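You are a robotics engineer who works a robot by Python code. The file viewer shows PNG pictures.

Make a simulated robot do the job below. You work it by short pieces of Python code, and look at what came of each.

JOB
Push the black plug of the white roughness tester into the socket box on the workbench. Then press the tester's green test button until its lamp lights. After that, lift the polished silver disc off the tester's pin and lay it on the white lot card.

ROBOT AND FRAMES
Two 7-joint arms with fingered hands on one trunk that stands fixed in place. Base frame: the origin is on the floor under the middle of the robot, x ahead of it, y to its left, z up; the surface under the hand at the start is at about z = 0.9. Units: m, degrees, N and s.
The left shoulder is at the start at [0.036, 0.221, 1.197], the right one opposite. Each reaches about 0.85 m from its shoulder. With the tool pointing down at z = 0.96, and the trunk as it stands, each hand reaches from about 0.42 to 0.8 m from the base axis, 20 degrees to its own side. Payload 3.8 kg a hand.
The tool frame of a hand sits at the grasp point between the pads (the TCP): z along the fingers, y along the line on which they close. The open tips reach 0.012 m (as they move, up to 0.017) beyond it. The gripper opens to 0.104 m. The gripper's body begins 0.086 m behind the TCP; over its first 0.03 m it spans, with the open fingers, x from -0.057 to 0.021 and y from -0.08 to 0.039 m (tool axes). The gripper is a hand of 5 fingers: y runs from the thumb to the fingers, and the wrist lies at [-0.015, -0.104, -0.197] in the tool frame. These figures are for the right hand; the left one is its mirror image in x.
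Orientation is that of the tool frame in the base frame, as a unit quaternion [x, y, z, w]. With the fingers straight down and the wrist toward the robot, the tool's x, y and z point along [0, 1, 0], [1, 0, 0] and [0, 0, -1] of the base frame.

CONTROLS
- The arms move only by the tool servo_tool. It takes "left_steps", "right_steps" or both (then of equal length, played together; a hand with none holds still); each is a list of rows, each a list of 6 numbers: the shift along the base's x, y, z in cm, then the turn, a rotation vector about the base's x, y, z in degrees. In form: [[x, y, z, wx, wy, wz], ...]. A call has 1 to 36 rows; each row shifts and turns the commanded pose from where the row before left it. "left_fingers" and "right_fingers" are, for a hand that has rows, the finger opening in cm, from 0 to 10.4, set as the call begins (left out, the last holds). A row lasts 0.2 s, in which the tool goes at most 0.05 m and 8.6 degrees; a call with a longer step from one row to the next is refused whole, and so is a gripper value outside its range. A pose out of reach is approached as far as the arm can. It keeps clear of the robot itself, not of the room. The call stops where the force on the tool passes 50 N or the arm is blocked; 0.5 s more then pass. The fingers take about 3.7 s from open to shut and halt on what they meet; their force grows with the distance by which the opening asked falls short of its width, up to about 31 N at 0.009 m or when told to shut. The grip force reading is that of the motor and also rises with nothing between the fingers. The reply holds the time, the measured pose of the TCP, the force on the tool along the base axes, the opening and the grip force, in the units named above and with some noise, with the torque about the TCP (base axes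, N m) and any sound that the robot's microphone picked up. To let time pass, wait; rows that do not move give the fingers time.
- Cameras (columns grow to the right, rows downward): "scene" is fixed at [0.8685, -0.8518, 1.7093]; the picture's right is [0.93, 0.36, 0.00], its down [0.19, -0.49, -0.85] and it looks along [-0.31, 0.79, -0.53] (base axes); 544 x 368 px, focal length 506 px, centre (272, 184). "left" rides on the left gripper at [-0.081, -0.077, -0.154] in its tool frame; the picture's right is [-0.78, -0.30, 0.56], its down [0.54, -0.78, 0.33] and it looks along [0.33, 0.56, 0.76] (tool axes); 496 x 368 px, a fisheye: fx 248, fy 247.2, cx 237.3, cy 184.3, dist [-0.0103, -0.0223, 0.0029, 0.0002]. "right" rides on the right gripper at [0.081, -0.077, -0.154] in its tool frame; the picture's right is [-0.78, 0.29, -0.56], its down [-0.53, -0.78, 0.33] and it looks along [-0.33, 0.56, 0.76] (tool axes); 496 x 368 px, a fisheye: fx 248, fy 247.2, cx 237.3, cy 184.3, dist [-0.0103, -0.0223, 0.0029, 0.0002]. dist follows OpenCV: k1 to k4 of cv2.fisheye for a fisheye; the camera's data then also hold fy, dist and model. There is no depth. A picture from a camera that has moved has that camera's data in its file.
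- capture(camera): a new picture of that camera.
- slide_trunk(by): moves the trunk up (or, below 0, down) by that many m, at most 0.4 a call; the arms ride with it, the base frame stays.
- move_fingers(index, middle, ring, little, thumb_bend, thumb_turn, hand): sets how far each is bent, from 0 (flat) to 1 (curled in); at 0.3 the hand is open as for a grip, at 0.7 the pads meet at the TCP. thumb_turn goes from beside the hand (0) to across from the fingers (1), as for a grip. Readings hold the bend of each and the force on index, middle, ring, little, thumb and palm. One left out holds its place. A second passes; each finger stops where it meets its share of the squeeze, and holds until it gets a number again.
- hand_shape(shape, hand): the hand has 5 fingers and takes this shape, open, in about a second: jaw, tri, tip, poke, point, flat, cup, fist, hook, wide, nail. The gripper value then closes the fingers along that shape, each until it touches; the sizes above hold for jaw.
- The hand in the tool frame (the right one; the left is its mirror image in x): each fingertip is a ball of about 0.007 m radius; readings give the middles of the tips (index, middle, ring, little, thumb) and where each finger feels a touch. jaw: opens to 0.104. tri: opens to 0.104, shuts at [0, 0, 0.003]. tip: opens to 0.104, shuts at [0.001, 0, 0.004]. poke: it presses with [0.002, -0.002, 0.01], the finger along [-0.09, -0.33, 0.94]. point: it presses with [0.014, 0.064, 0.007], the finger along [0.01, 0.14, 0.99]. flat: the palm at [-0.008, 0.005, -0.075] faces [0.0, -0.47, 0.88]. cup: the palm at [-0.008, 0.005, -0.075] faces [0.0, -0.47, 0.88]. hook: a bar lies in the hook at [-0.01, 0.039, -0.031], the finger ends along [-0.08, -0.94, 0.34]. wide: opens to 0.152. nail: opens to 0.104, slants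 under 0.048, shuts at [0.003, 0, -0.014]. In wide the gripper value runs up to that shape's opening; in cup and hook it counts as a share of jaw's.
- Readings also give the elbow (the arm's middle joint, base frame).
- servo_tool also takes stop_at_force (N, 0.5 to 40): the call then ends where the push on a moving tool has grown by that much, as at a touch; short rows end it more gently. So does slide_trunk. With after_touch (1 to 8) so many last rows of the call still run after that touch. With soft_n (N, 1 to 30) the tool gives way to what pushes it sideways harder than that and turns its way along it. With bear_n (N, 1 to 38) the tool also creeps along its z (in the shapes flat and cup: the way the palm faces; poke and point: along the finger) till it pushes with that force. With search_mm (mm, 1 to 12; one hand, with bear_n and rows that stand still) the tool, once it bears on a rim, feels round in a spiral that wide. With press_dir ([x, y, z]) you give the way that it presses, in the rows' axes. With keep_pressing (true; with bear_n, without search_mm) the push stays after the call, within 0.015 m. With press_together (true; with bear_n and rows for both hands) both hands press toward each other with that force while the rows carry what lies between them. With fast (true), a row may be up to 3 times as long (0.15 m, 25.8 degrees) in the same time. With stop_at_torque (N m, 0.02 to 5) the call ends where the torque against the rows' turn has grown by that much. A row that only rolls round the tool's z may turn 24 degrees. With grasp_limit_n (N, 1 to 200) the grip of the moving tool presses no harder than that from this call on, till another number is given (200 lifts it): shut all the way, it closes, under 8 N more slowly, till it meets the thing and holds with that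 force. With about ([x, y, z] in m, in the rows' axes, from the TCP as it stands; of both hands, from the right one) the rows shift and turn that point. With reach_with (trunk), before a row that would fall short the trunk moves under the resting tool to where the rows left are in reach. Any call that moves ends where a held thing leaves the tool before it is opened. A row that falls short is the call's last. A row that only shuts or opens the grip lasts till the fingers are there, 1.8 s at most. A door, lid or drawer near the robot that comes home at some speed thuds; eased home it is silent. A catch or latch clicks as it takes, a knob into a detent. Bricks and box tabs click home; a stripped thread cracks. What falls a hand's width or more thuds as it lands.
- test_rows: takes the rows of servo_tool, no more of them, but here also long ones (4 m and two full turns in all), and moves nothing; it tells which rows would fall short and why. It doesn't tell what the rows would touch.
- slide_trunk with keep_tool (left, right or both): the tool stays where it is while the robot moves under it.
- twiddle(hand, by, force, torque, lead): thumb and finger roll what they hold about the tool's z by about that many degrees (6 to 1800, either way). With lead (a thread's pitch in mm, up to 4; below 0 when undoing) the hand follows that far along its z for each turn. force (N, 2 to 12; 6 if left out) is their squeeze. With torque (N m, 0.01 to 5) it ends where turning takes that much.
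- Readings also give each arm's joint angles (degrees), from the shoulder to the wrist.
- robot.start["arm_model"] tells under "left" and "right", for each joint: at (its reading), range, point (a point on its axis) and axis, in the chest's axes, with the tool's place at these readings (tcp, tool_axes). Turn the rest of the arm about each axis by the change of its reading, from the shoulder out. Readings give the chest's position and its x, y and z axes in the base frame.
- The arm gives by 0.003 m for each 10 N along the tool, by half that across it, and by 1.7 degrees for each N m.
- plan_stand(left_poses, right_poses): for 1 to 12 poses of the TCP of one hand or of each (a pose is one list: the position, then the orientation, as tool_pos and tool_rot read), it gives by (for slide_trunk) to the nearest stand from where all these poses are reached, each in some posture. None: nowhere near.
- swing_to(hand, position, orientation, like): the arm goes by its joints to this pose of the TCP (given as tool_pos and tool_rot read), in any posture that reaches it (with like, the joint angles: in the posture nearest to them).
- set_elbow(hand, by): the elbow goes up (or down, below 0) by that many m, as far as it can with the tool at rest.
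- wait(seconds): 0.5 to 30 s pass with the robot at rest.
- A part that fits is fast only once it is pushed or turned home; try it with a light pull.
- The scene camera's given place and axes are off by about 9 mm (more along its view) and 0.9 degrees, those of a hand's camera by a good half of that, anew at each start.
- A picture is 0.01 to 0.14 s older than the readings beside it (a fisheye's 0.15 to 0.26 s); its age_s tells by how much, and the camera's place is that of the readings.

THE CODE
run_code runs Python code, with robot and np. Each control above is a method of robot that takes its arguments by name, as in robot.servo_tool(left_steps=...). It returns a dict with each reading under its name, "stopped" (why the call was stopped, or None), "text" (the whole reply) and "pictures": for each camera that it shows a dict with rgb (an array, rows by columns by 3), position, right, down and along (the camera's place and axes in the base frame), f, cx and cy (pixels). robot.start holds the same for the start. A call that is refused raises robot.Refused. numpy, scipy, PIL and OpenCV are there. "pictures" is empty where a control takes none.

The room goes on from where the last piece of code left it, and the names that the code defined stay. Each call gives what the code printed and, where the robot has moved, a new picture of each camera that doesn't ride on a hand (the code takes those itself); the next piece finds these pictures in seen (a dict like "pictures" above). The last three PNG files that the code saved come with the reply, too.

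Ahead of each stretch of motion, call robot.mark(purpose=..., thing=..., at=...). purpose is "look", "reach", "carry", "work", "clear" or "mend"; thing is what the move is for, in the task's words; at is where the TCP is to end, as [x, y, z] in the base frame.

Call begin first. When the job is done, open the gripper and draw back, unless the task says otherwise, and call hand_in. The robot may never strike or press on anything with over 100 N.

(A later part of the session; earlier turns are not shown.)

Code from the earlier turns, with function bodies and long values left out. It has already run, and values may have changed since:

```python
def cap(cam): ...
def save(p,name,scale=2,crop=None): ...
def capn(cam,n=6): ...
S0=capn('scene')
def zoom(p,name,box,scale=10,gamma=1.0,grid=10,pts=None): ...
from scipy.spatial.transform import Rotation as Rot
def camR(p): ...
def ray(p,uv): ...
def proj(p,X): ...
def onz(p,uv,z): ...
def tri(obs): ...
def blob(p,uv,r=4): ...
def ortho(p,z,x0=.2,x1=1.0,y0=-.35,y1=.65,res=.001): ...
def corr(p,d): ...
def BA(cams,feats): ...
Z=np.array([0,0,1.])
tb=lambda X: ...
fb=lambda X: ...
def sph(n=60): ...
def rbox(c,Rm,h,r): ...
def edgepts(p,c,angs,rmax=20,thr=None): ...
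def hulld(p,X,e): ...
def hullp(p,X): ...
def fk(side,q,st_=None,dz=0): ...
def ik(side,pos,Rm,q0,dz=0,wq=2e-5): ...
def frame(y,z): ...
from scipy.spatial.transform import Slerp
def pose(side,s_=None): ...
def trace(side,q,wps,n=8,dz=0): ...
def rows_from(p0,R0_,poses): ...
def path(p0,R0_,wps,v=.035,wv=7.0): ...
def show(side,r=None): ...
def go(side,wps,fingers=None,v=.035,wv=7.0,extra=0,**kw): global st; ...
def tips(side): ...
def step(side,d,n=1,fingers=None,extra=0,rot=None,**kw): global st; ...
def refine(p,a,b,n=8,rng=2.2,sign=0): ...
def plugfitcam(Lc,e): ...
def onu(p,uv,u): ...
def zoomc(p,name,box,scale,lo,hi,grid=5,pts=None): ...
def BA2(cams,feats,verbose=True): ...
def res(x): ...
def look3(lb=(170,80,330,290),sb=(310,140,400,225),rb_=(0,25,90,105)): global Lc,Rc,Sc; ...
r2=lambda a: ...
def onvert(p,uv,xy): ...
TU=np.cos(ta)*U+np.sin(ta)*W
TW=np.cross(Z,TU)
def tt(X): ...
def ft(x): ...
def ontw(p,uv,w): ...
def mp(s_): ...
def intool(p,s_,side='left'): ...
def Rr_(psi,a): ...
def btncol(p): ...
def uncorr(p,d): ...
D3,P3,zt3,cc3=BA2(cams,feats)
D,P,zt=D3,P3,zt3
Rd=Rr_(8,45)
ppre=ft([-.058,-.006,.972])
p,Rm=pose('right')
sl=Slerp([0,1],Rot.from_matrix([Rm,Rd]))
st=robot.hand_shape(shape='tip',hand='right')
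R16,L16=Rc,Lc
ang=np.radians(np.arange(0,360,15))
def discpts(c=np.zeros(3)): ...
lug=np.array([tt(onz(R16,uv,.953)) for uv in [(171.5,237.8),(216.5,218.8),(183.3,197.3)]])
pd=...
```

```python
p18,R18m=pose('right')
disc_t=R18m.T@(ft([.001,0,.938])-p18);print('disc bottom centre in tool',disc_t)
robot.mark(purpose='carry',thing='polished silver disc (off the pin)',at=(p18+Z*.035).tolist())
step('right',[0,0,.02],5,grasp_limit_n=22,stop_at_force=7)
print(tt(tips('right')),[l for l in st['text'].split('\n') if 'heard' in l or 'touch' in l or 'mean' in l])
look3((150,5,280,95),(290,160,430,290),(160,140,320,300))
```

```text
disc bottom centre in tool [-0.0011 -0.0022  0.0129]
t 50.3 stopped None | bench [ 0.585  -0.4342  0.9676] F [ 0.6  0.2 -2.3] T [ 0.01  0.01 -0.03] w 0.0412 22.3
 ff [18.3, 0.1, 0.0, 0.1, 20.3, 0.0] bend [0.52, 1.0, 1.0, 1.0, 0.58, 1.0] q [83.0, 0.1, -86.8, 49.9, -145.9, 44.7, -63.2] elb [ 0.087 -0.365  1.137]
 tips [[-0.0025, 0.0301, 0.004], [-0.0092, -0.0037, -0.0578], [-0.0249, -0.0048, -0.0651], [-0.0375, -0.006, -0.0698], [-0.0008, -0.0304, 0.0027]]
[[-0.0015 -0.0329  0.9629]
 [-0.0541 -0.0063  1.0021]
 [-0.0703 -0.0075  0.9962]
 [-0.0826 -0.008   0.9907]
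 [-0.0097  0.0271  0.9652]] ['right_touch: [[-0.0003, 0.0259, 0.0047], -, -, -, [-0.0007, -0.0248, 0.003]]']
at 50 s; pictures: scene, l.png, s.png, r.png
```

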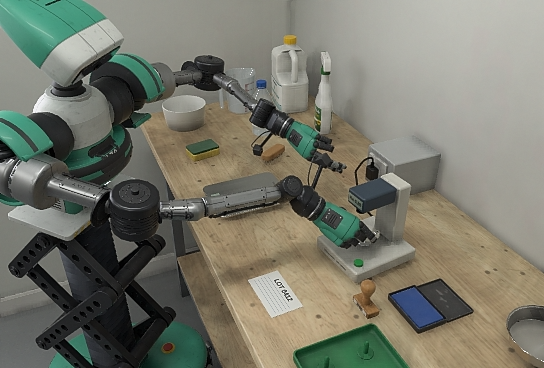

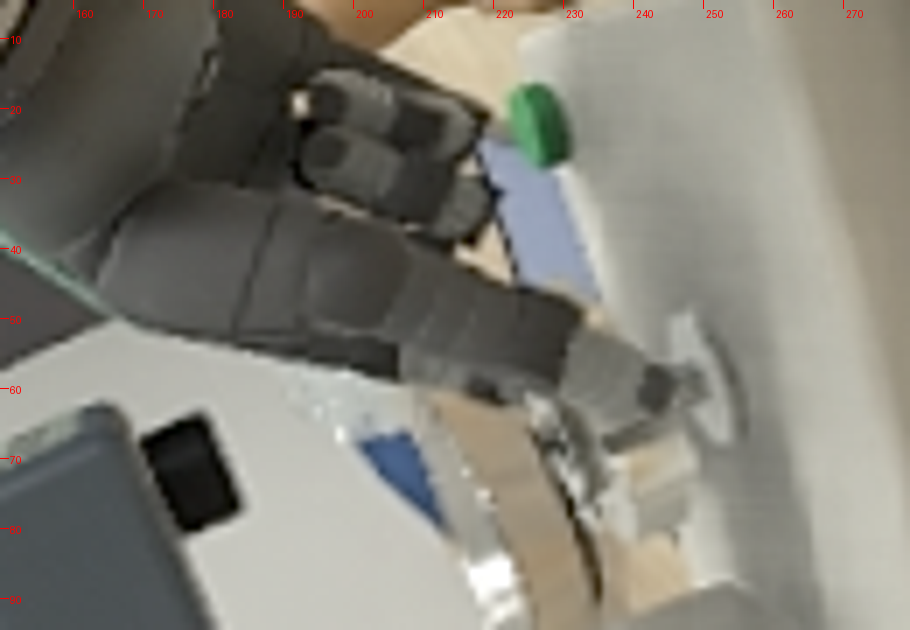

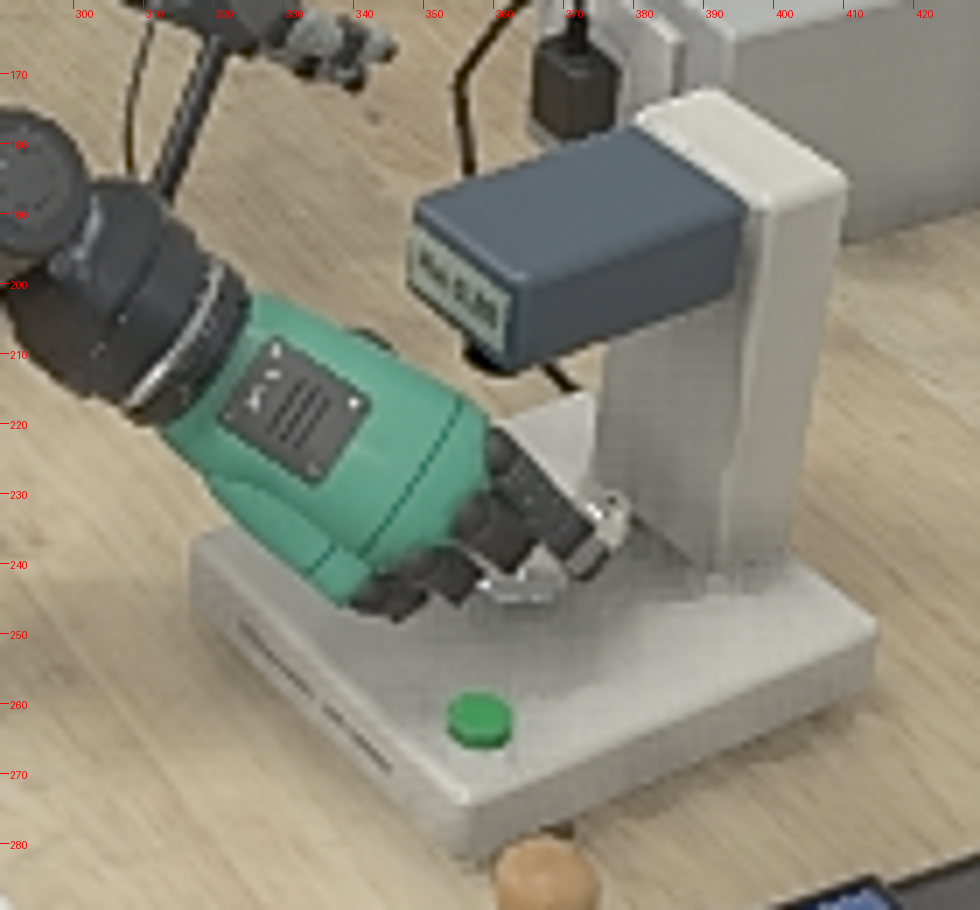

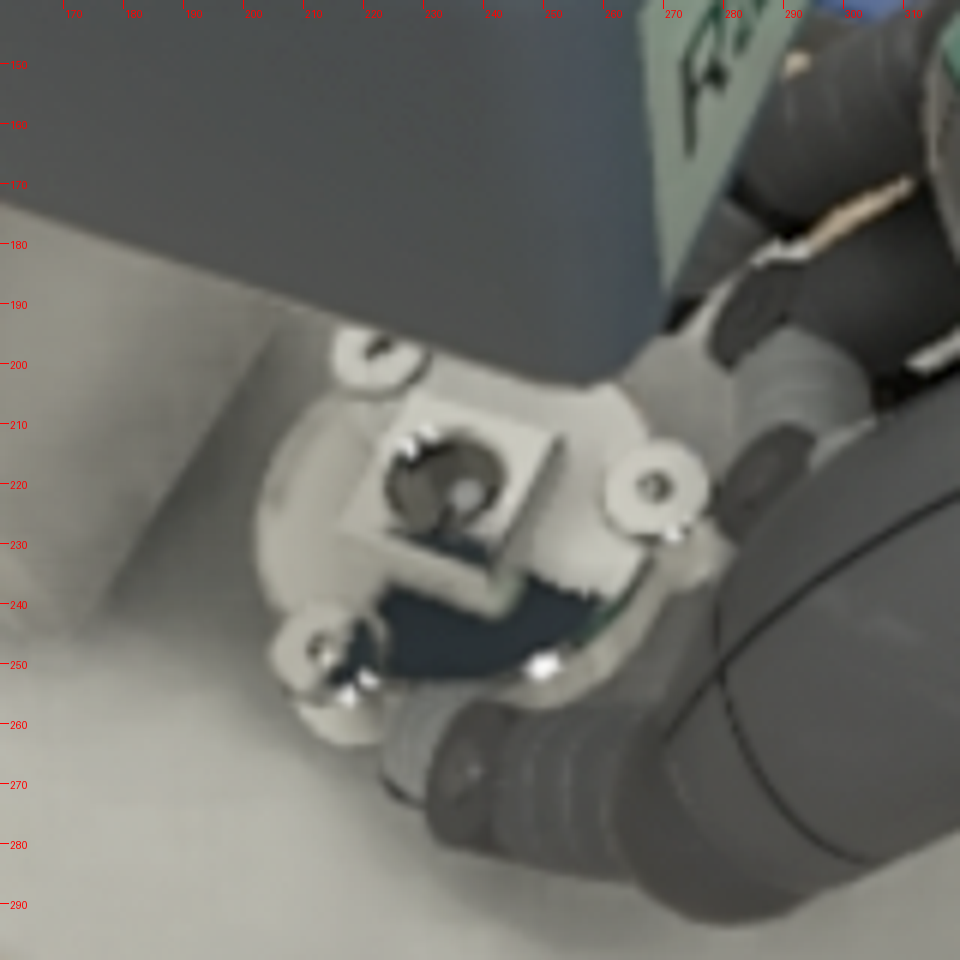

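```python
step('right',[0,0,.0165],4,rot=tb(Rd[:,1])*4,stop_at_force=6)
print(tt(tips('right')),[l for l in st['text'].split('\n') if 'heard' in l or 'touch' in l or 'mean' in l])
look3((150,5,280,95),(290,160,430,290),(160,140,320,300))
zoom(Lc,'l.png',(150,25,270,100),9,.9,10,proj(Lc,ft([0,0,.968])))
```

```text
t 52.2 stopped None | bench [ 0.5839 -0.4351  0.9872] F [-0.9  0.1 -3. ] T [ 0.01  0.04 -0.01] w 0.0412 21.7
 ff [19.9, 0.0, 0.0, 0.0, 21.9, 0.0] bend [0.52, 1.0, 1.0, 1.0, 0.58, 1.0] q [83.1, 2.9, -85.9, 54.4, -148.6, 43.8, -59.0] elb [ 0.078 -0.374  1.134]
 tips [[-0.0025, 0.0301, 0.004], [-0.0086, -0.0033, -0.0595], [-0.025, -0.004, -0.0664], [-0.0375, -0.006, -0.0698], [-0.0029, -0.0297, 0.003]]
[[-0.0024 -0.0336  0.9826]
 [-0.0584 -0.0078  1.0198]
 [-0.0743 -0.0093  1.012 ]
 [-0.0852 -0.0088  1.0049]
 [-0.0117  0.0255  0.9831]] ['right_touch: [[-0.001, 0.0265, 0.0047], -, -, -, [-0.0018, -0.0249, 0.0031]]']
at 52 s; pictures: scene, s.png, r.png, l.png
```

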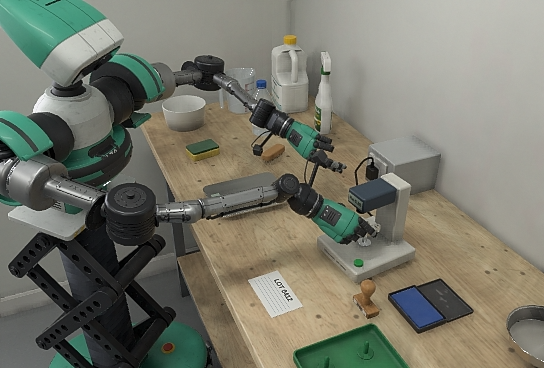

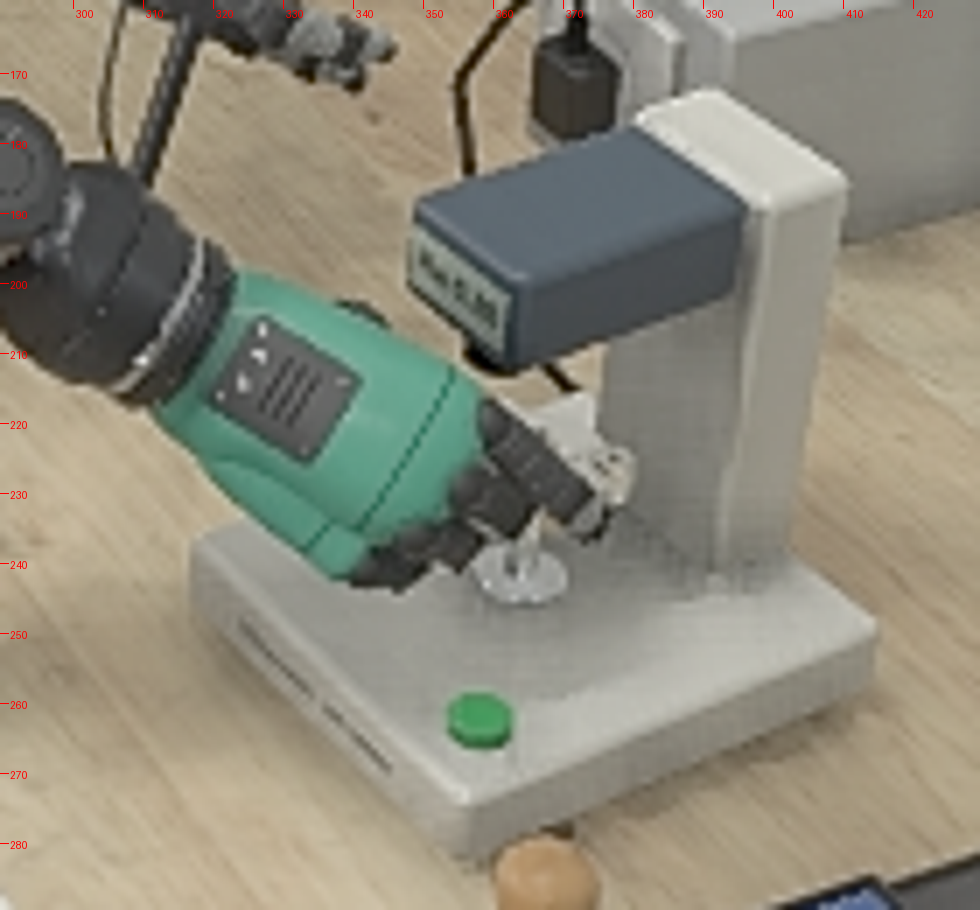

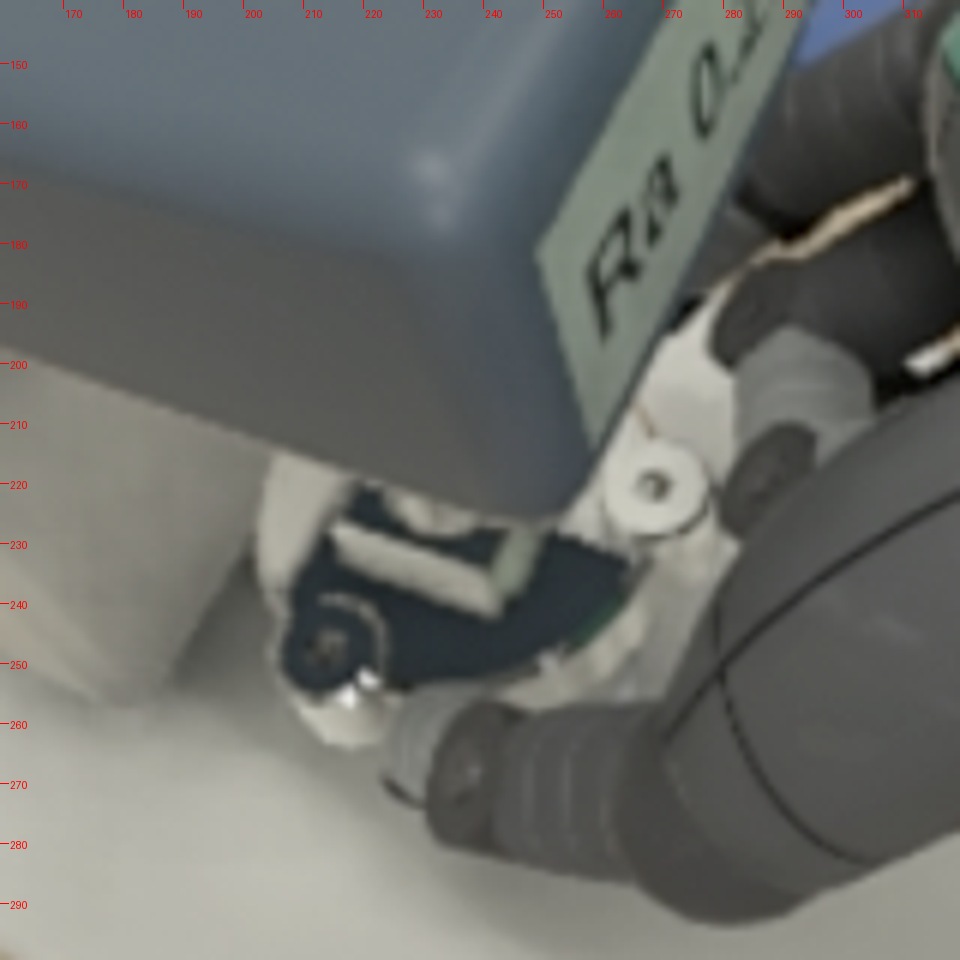

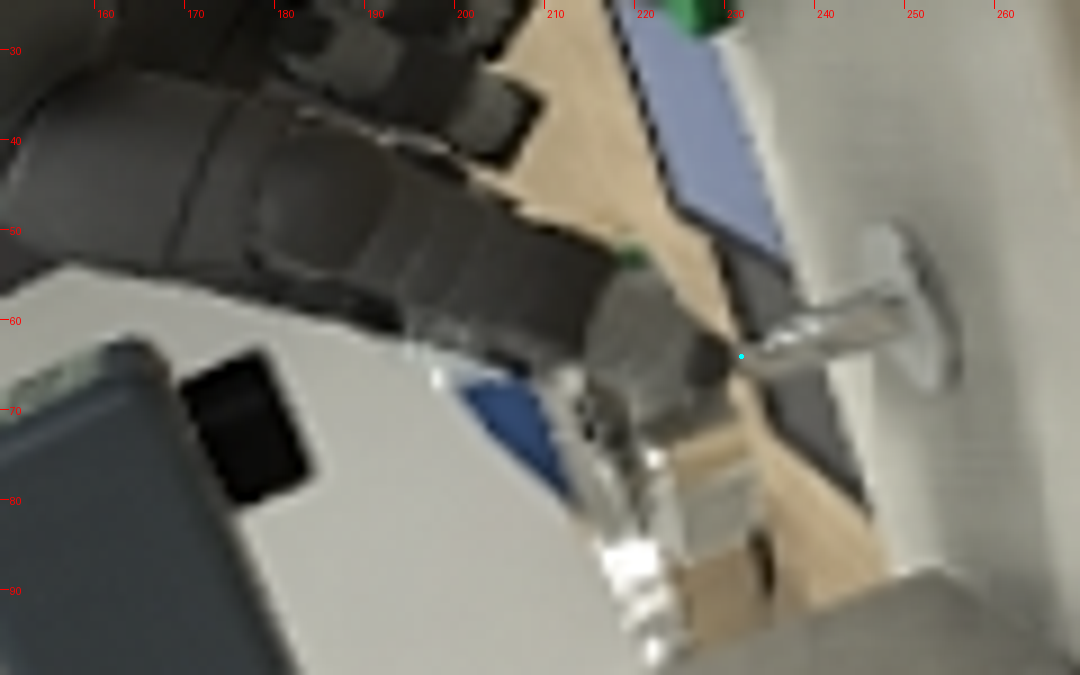

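```python
cardc=np.mean([P['c%d'%i] for i in range(4)],0)
Rc_=Rr_(2,45.5);dt=disc_t+R18m.T@(-Z*.002)
pc=cardc-Rc_@dt;print(tb(cardc),tb(pc))
p,Rm=pose('right');sl=Slerp([0,1],Rot.from_matrix([Rm,Rc_]))
wps=[(p-TU*.05+Z*.004,Rm),(p-TU*.15-TW*.012-Z*.003,sl(.5).as_matrix()),(pc+Z*.016,Rc_)]
t=robot.test_rows(right_steps=path(p,Rm,wps,v=.022))['text'];print(t)
if 'every row is in reach' in t:
    robot.mark(purpose='carry',thing='polished silver disc to the white lot card',at=pc.tolist())
    go('right',wps,v=.022)
    print([l for l in st['text'].split('\n') if 'heard' in l or 'touch' in l or 'mean' in l])
    look3((100,0,400,340),(220,230,330,330),(120,120,340,340))
    p,Rm=pose('right');cb=p+Rm@dt;print(tb(cb))
    zoom(Rc,'r.png',(120,120,340,340),5,.9,10,proj(Rc,np.array([P['c%d'%i] for i in range(4)]+[cb+Z*.016])))
```

```text
[ 0.3404 -0.4625  0.8997] [ 0.3326 -0.4658  0.9117]
every row is in reach
right fingertips at the last pose, as now bent (base frame): [[0.59, -0.103, 0.921], [0.535, -0.123, 0.961], [0.524, -0.136, 0.955], [0.516, -0.144, 0.949], [0.542, -0.068, 0.922]]
t 55.5 stopped None | bench [ 0.3299 -0.4636  0.9258] F [ 0.7  0.7 -3.4] T [ 0.    0.   -0.01] w 0.0408 21.9
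 ff [19.3, 0.0, 0.0, 0.0, 21.2, 0.0] bend [0.52, 1.0, 1.0, 1.0, 0.58, 1.0] q [81.1, 50.1, -98.5, 114.1, -164.0, 57.3, -37.3] elb [-0.136 -0.469  1.139]
 tips [[-0.0025, 0.0301, 0.004], [-0.0087, -0.0037, -0.0579], [-0.025, -0.004, -0.0664], [-0.0375, -0.006, -0.0698], [-0.0029, -0.0297, 0.003]]
['right_touch: [[-0.0007, 0.0273, 0.0044], -, -, -, [-0.0014, -0.0258, 0.0028]]']
[ 0.3377 -0.4602  0.9139]
at 55 s; pictures: scene, l.png, s.png, r.png
```

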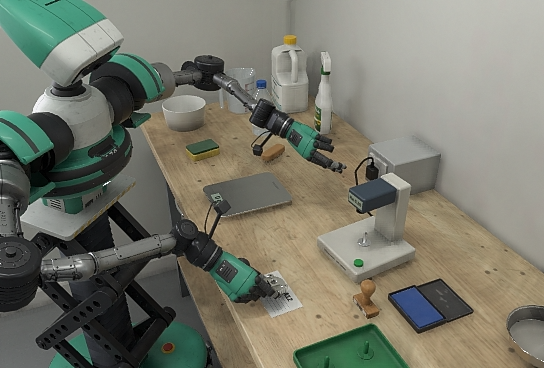

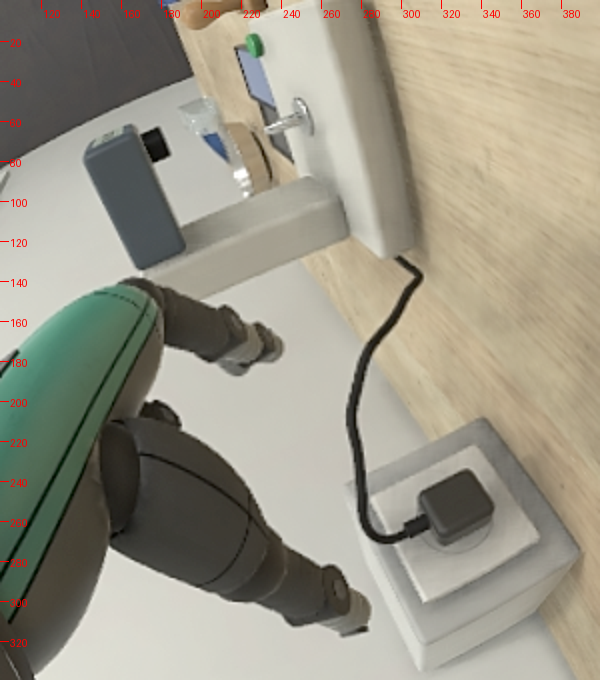

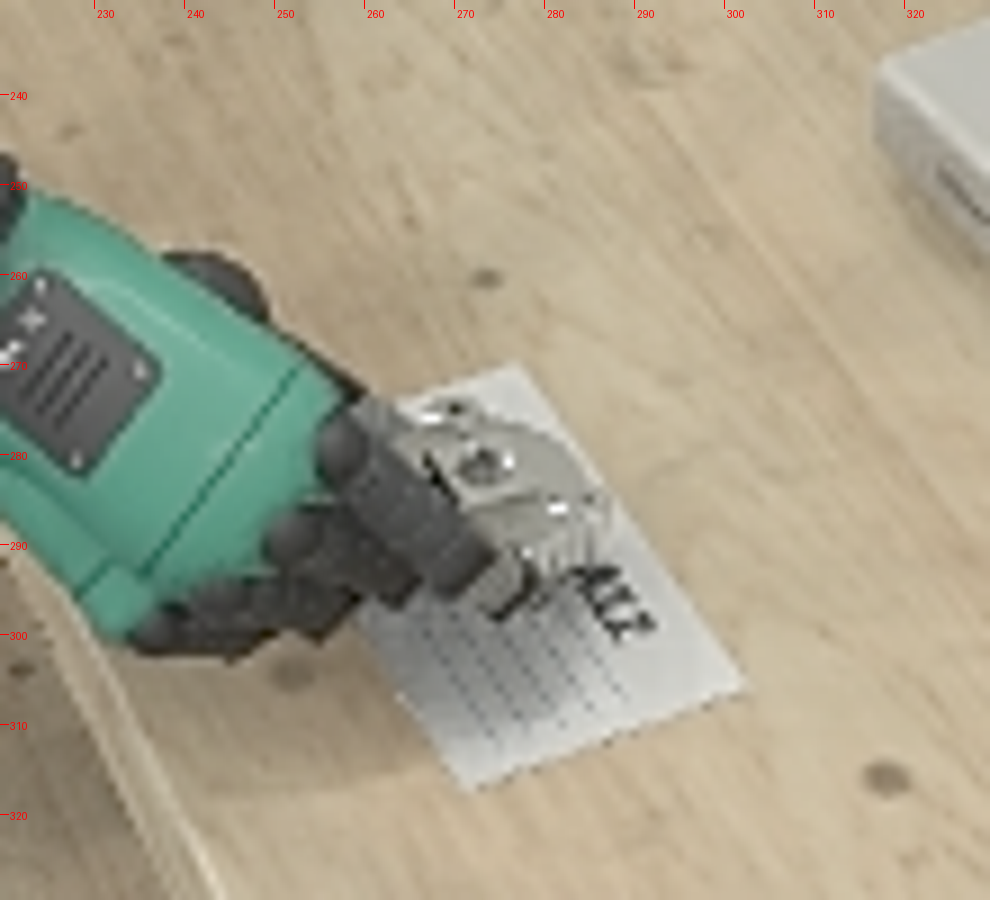

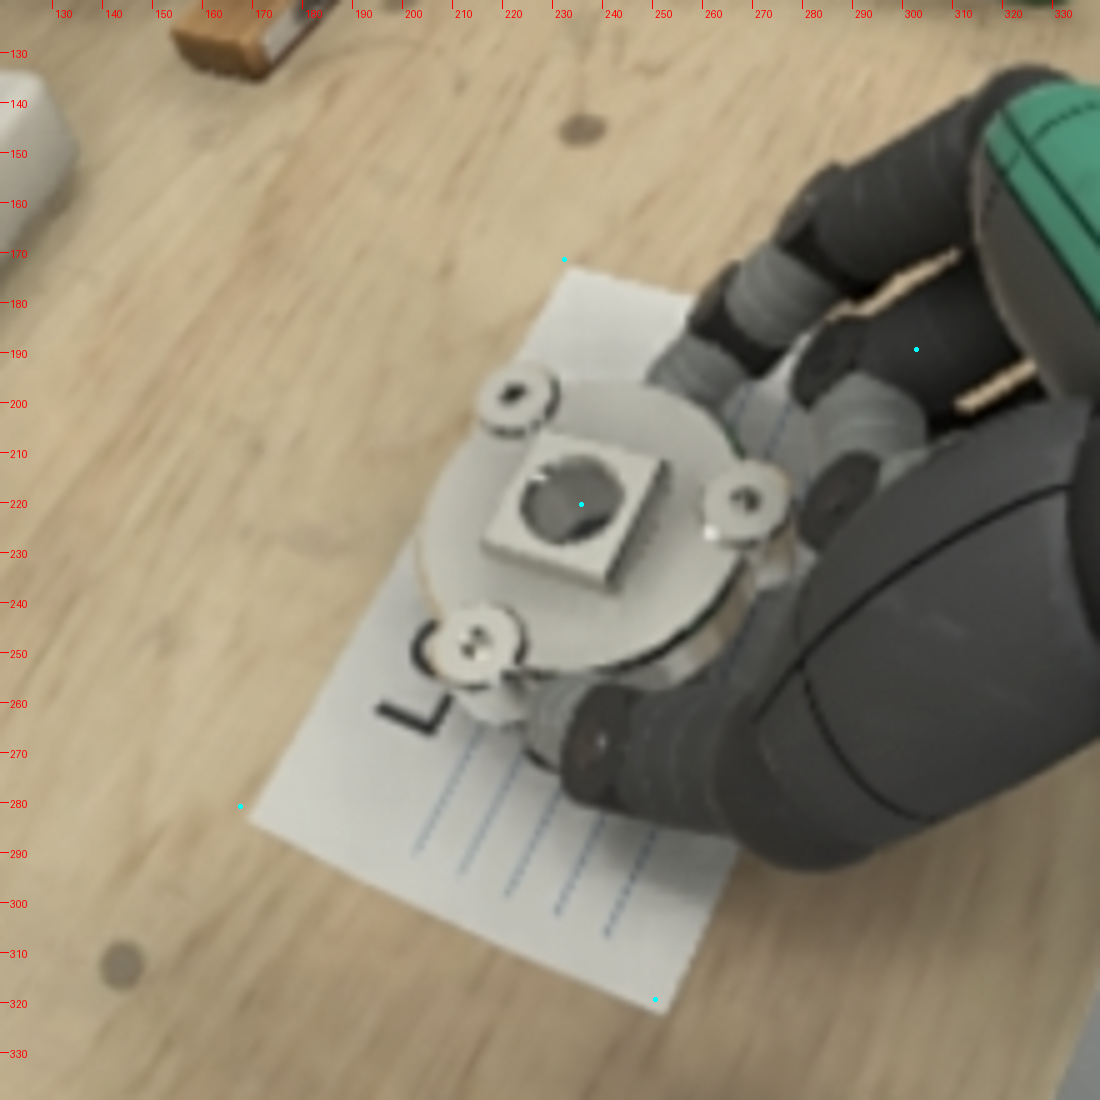

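```python
st=robot.servo_tool(right_steps=[[0,0,-.4,0,0,0]]*2+[[0,0,-.2,0,0,0]]*7,stop_at_force=4);show('right')
print([l for l in st['text'].split('\n') if 'heard' in l or 'touch' in l or 'mean' in l])
look3((100,0,400,340),(220,230,330,330),(120,120,340,340))
p,Rm=pose('right');print(tb(p+Rm@dt))
```

```text
t 57.2 stopped stopped in row 6 (right hand): the force on the tool changed by as much as was asked; the commanded pose now lies on the row's line, as far along as the tool got | bench [ 0.3308 -0.4639  0.913 ] F [ 0.2  0.8 -1.8] T [-0.02  0.02 -0.01] w 0.0408 22.4
 ff [19.4, 0.0, 0.0, 0.0, 21.0, 0.1] bend [0.52, 1.0, 1.0, 1.0, 0.56, 1.0] q [110.9, 38.4, -134.0, 113.2, -163.4, 50.9, -10.3] elb [-0.083 -0.467  1.24 ]
 tips [[-0.0025, 0.0301, 0.004], [-0.0087, -0.0037, -0.0579], [-0.025, -0.004, -0.0664], [-0.0375, -0.006, -0.0698], [-0.0005, -0.0289, 0.003]]
['right_touch: [[-0.0016, 0.0268, 0.0055], -, -, -, [-0.0004, -0.0258, 0.0023]]']
[ 0.3386 -0.4606  0.9011]
at 57 s; pictures: scene, l.png, s.png, r.png
```

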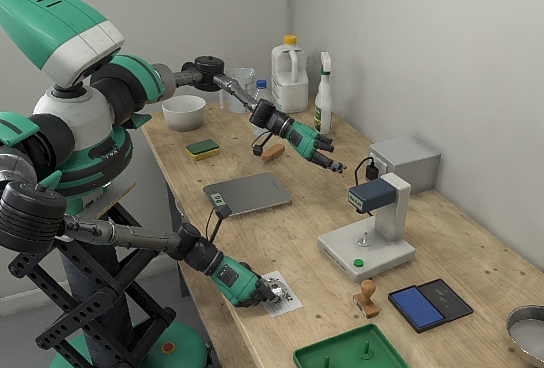

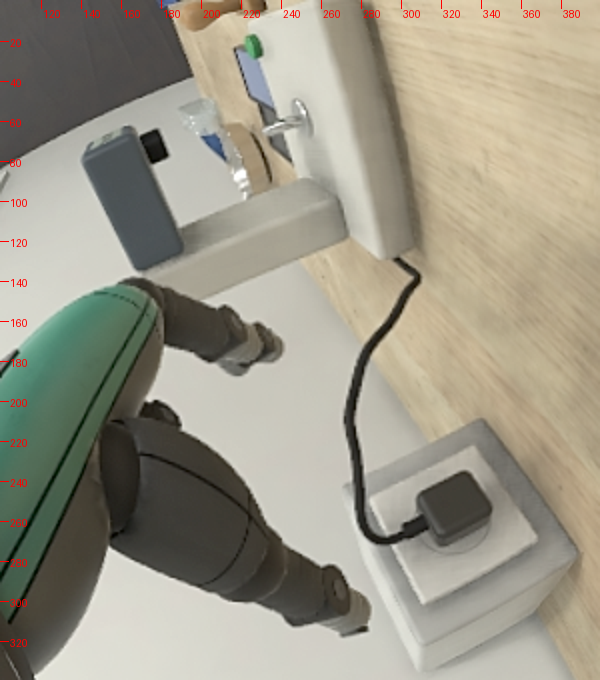

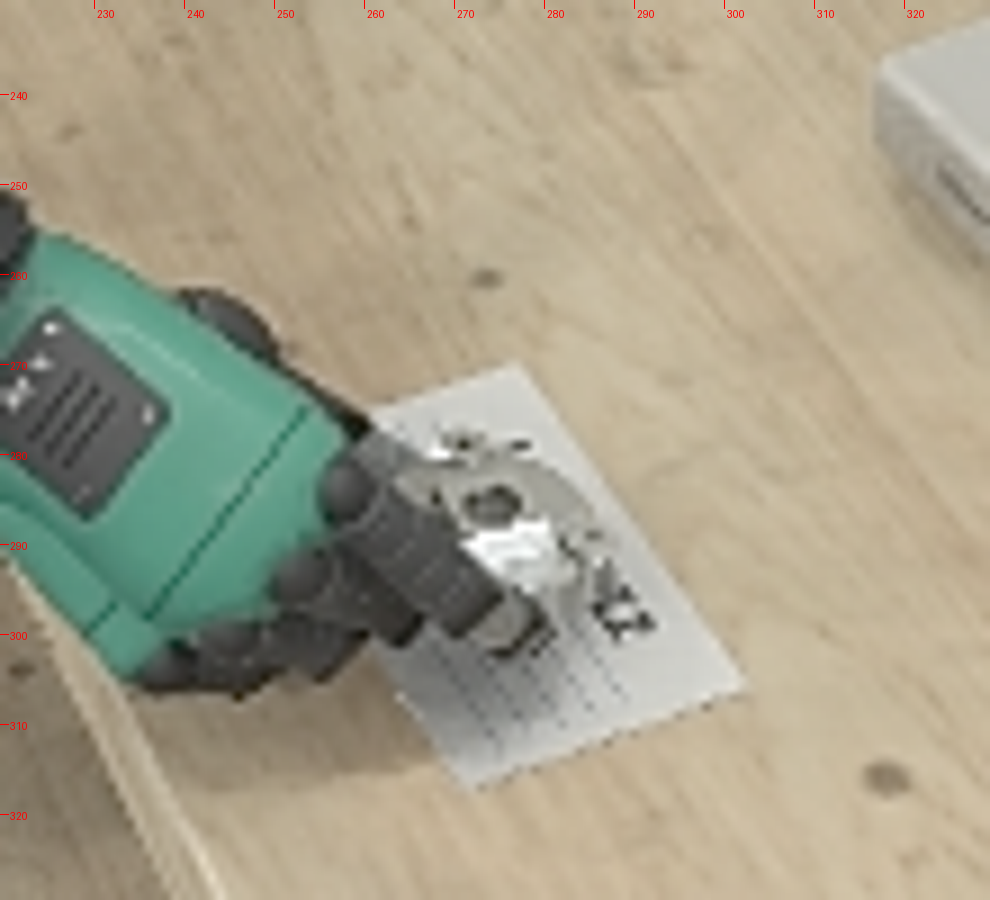

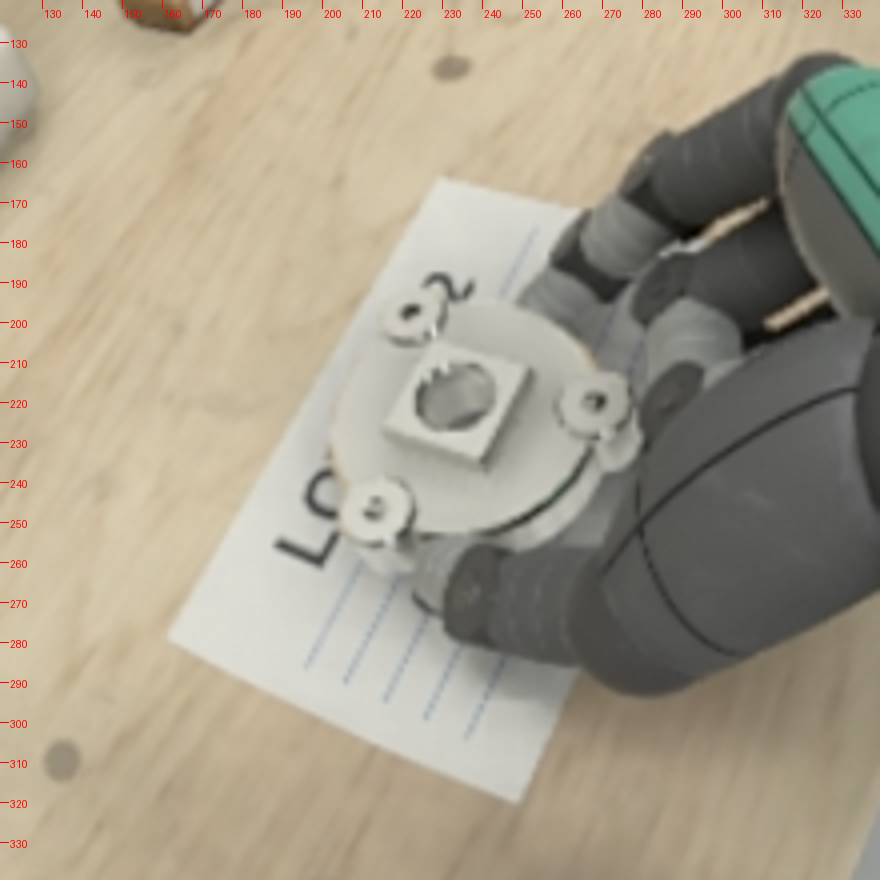

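```python
p,Rm=pose('right');pend=p+Z*.14-TU*.015
robot.mark(purpose='clear',thing='polished silver disc',at=pend.tolist())
step('right',[0,0,-.0008],1,fingers=7.6,extra=5)
print([l for l in st['text'].split('\n') if 'heard' in l or 'touch' in l or 'mean' in l])
if st['right_grip_width']>.065 and max(st['right_finger forces'])<1:
    go('right',[(p+Z*.035-TU*.008,Rm),(pend,Rr_(2,58))],v=.03)
    print([l for l in st['text'].split('\n') if 'heard' in l])
look3((100,0,400,340),(220,130,460,340),(0,0,496,368))
```

```text
t 60.2 stopped None | bench [ 0.3319 -0.4642  0.913 ] F [0.1 1.1 2. ] T [ 0.04 -0.    0.01] w 0.0498 0.9
 ff [1.2, 0.0, 0.1, 0.1, 2.2, 0.0] bend [0.52, 0.94, 0.96, 0.98, 0.51, 0.99] q [110.5, 38.3, -133.9, 113.0, -163.8, 50.8, -10.1] elb [-0.085 -0.466  1.238]
 tips [[-0.0002, 0.0312, 0.0034], [-0.0087, -0.0041, -0.0498], [-0.0247, -0.0061, -0.0574], [-0.036, -0.0088, -0.0633], [0.001, -0.0334, 0.0035]]
['left_mean force: [0.29, -0.21, -0.08]', 'right_mean force: [-0.08, 0.57, 2.23]', 'right_touch: [[-0.0041, 0.0313, 0.0099], -, -, -, [-0.0024, -0.033, 0.0086]]']
at 60 s; pictures: scene, l.png, s.png, r.png
```

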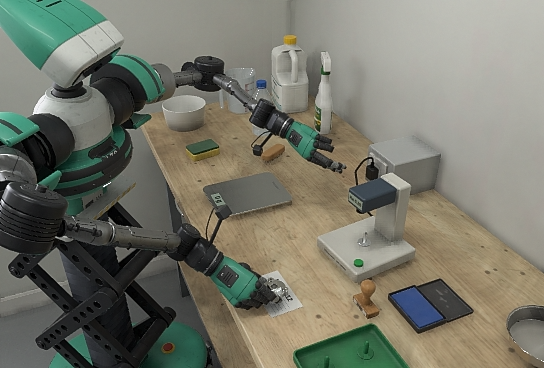

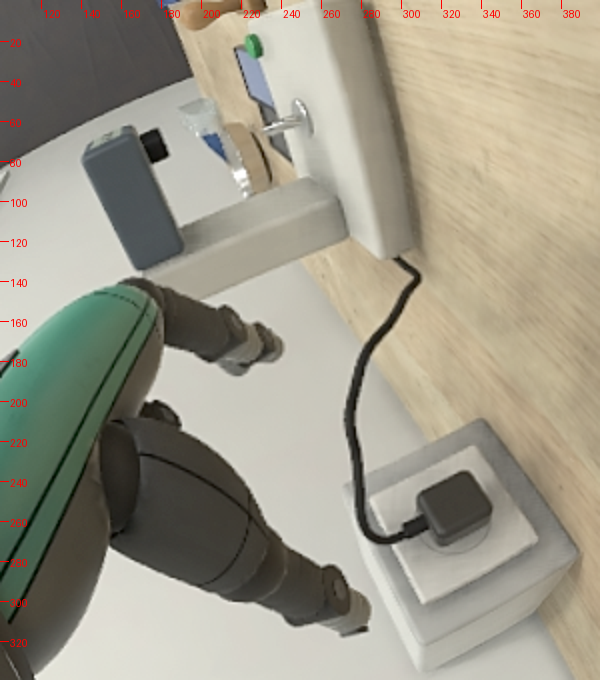

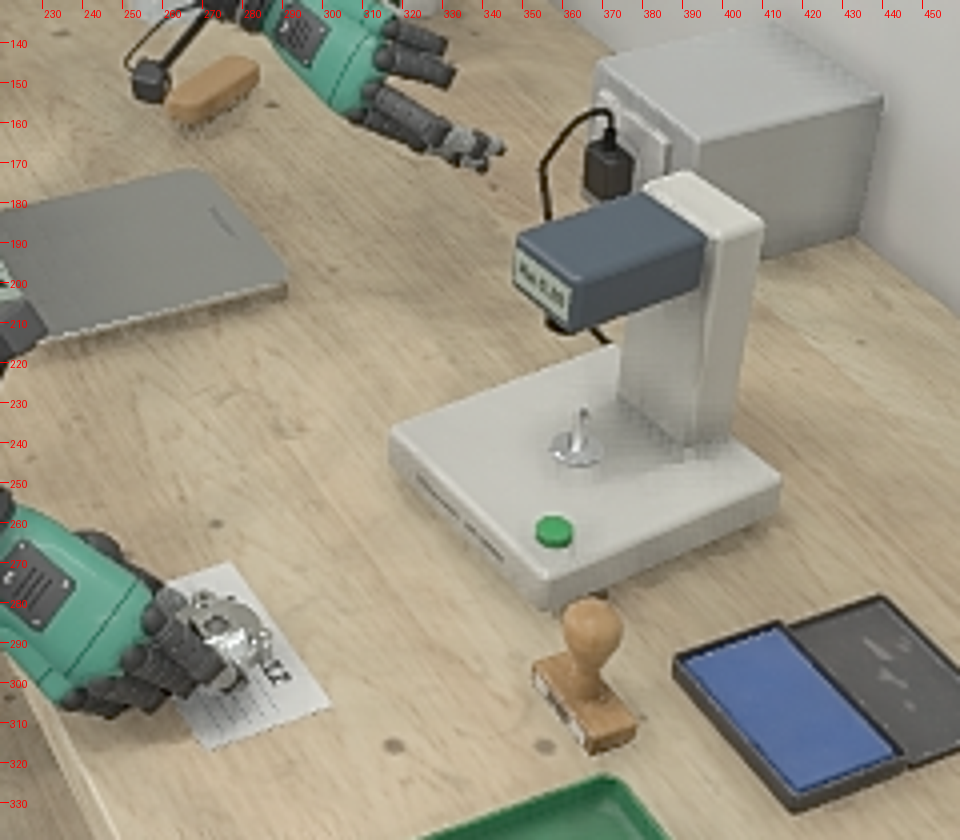

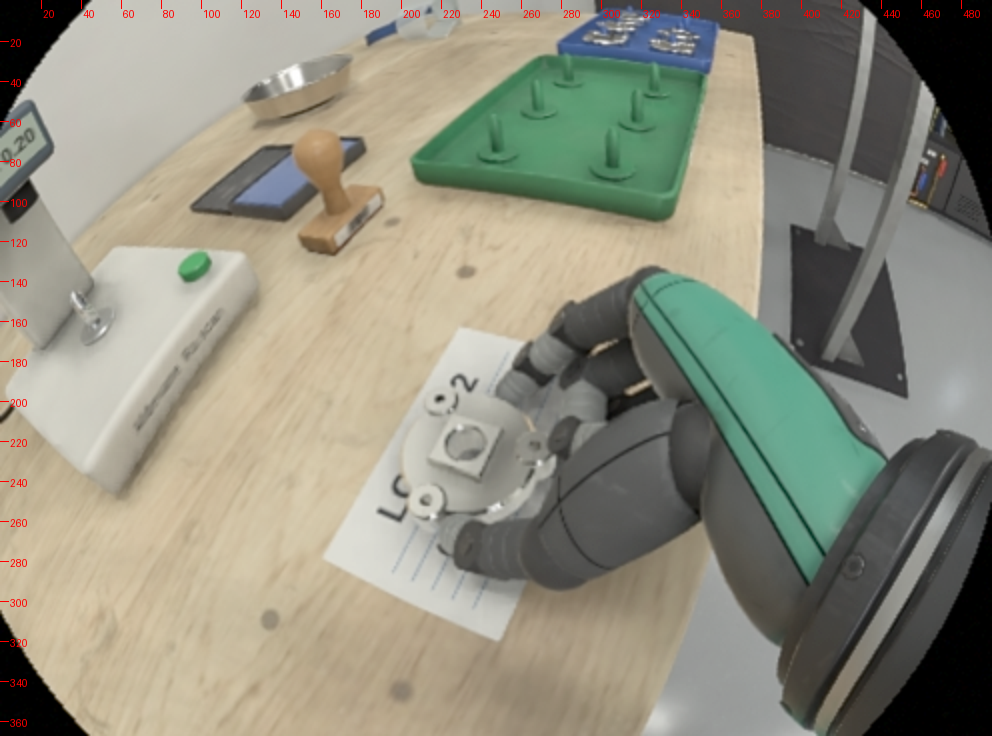

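```python
step('right',[0,0,.005],2,fingers=8.0,extra=3)
print([l for l in st['text'].split('\n') if 'heard' in l or 'touch' in l or 'mean' in l])
if st['right_grip_width']>.065 and max(st['right_finger forces'])<1:
    p,Rm=pose('right')
    go('right',[(p+Z*.035-TU*.008,Rm),(pend,Rr_(2,58))],v=.03)
    print([l for l in st['text'].split('\n') if 'heard' in l])
look3((100,0,400,340),(220,130,460,340),(0,0,496,368))
```

```text
t 61.3 stopped None | bench [ 0.3326 -0.4627  0.9166] F [-0.2 -0.8 -0.4] T [ 0.02 -0.01  0.02] w 0.0821 0.0
 ff [0.1, 0.0, 0.1, 0.0, 0.1, 0.0] bend [0.39, 0.93, 0.95, 0.96, 0.38, 0.99] q [108.3, 40.2, -130.7, 113.2, -163.1, 51.6, -13.6] elb [-0.094 -0.473  1.228]
 tips [[0.0002, 0.0459, 0.0042], [-0.0087, -0.0041, -0.0474], [-0.0248, -0.007, -0.055], [-0.0359, -0.008, -0.063], [0.0002, -0.0483, 0.0027]]
['left_mean force: [0.47, 0.1, 0.09]', 'right_mean force: [0.21, 0.12, 0.11]']
t 63.0 stopped None | bench [ 0.3146 -0.4667  1.0531] F [ 0.1 -0.1  0. ] T [-0.   -0.03 -0.02] w 0.0822 0.0
 ff [0.1, 0.0, 0.1, 0.0, 0.1, 0.0] bend [0.39, 0.93, 0.95, 0.96, 0.38, 0.99] q [126.0, 44.9, -119.8, 117.6, -123.8, 61.8, -48.1] elb [-0.125 -0.457  1.295]
 tips [[0.0002, 0.0459, 0.0042], [-0.0087, -0.0041, -0.0474], [-0.0248, -0.007, -0.055], [-0.0359, -0.008, -0.063], [0.0002, -0.0483, 0.0027]]
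[]
at 63 s; pictures: scene, l.png, s.png, r.png
```

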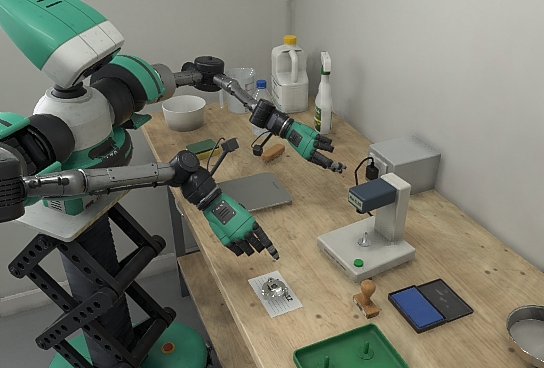

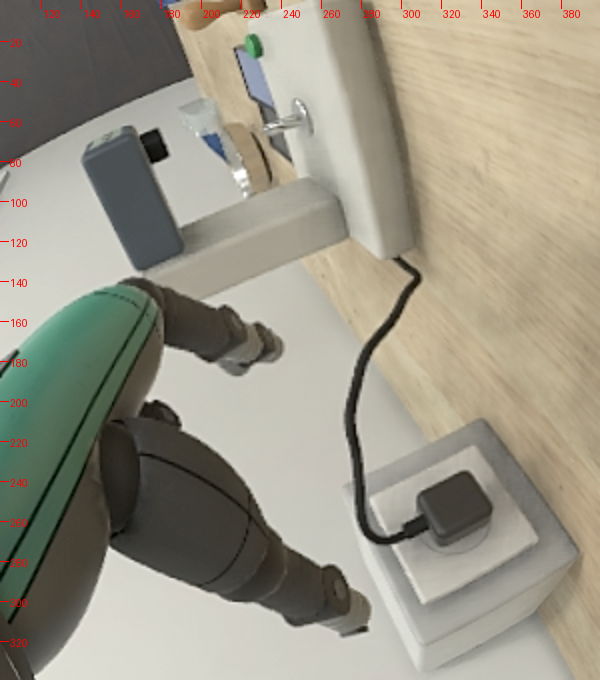

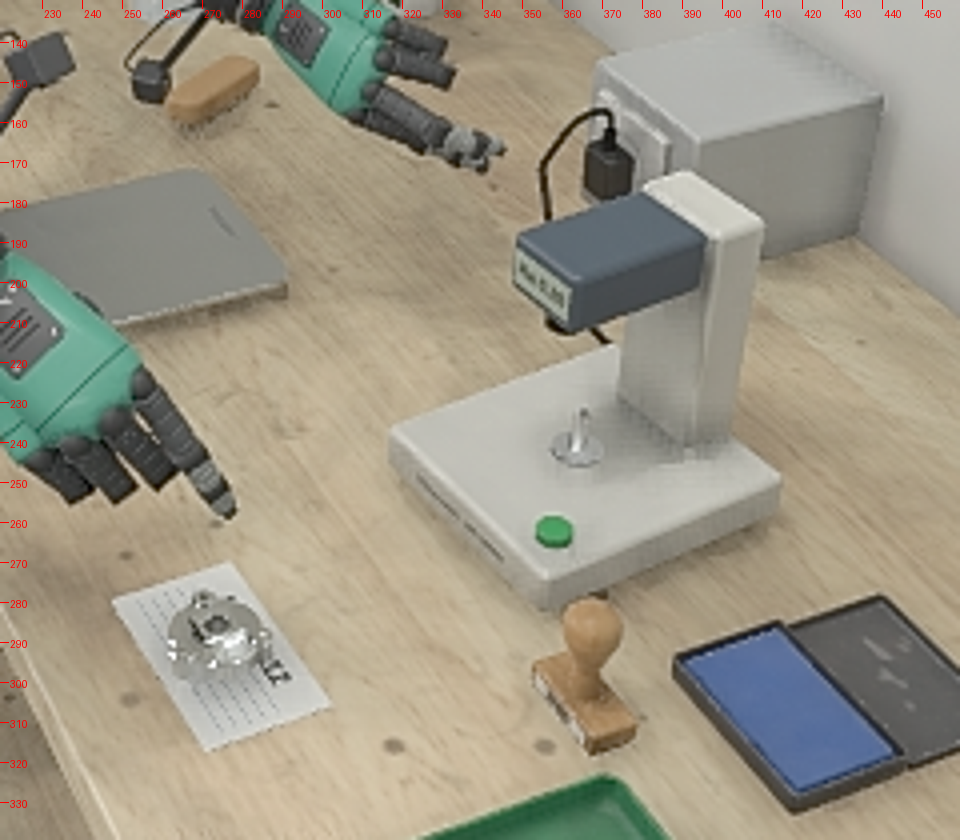

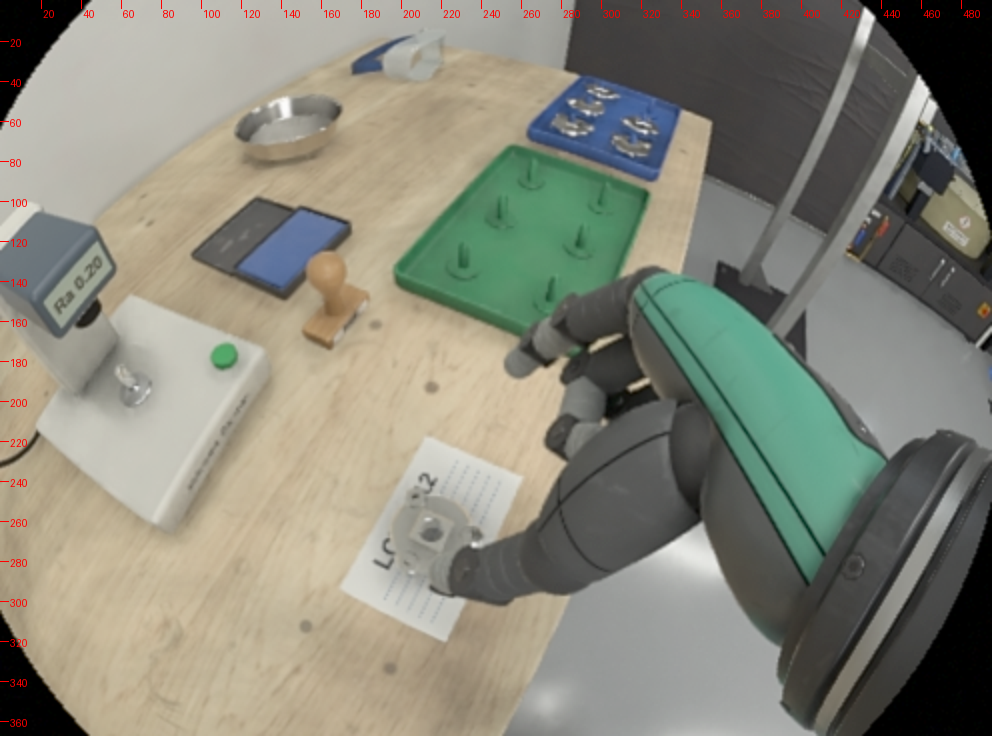

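```python
Se=capn('scene',8)
d=np.clip(128+(Se['rgb'].astype(float)-S0['rgb'].astype(float))*2,0,255).astype(np.uint8)
save(d,'d.png',2)
print(Se['rgb'].astype(float).mean(2)[166:172,374:382].round(0))
print('disc',tb(onz(corr(Se,D['S']),(273.7,285.7),zt+.017)),'card',tb(cardc))
```

```text
[[ 27.  97. 114. 108.  91.  99. 107. 114.]
 [ 20.  19.  72. 115. 106.  80. 111. 114.]
 [ 23.  23.  17.  61. 112.  97. 108. 114.]
 [ 21.  25.  22.  15.  68. 104. 103. 111.]
 [ 34.  29.  27.  18.  33. 122.  96. 111.]
 [ 27.  26.  26.  19.  52. 122. 101. 115.]]
disc [ 0.3404 -0.4585  0.9166] card [ 0.3404 -0.4625  0.8997]
at 63 s; pictures: d.png
```

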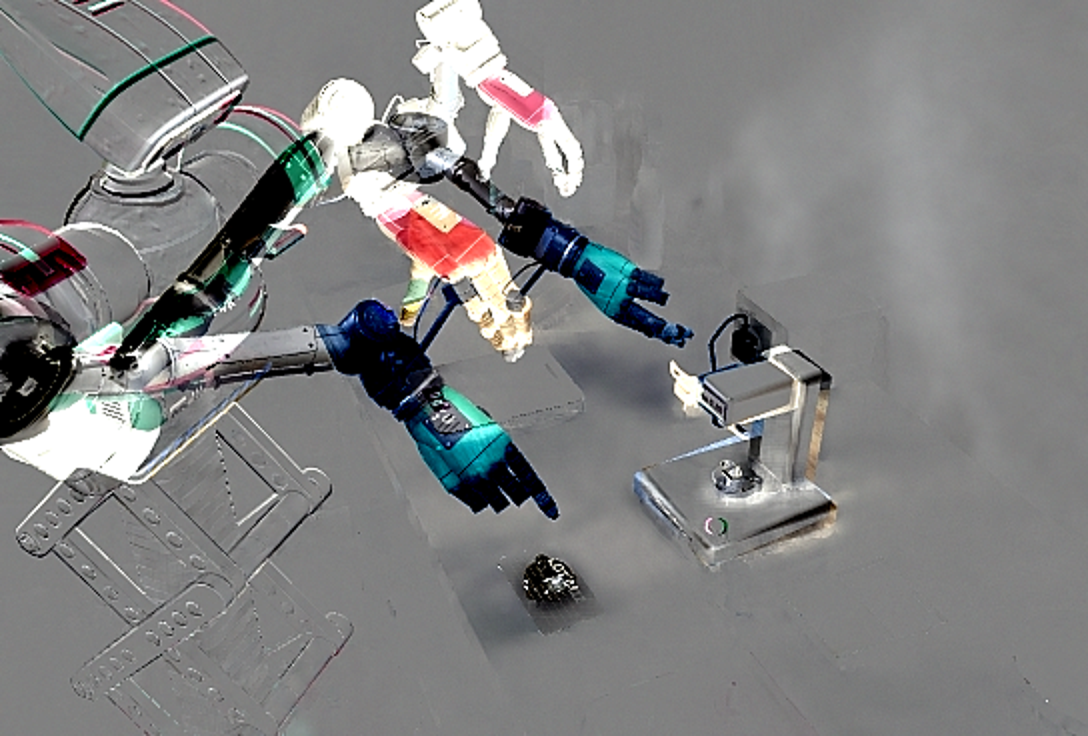

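Request:
hand_in()

```text
Handed in.
```

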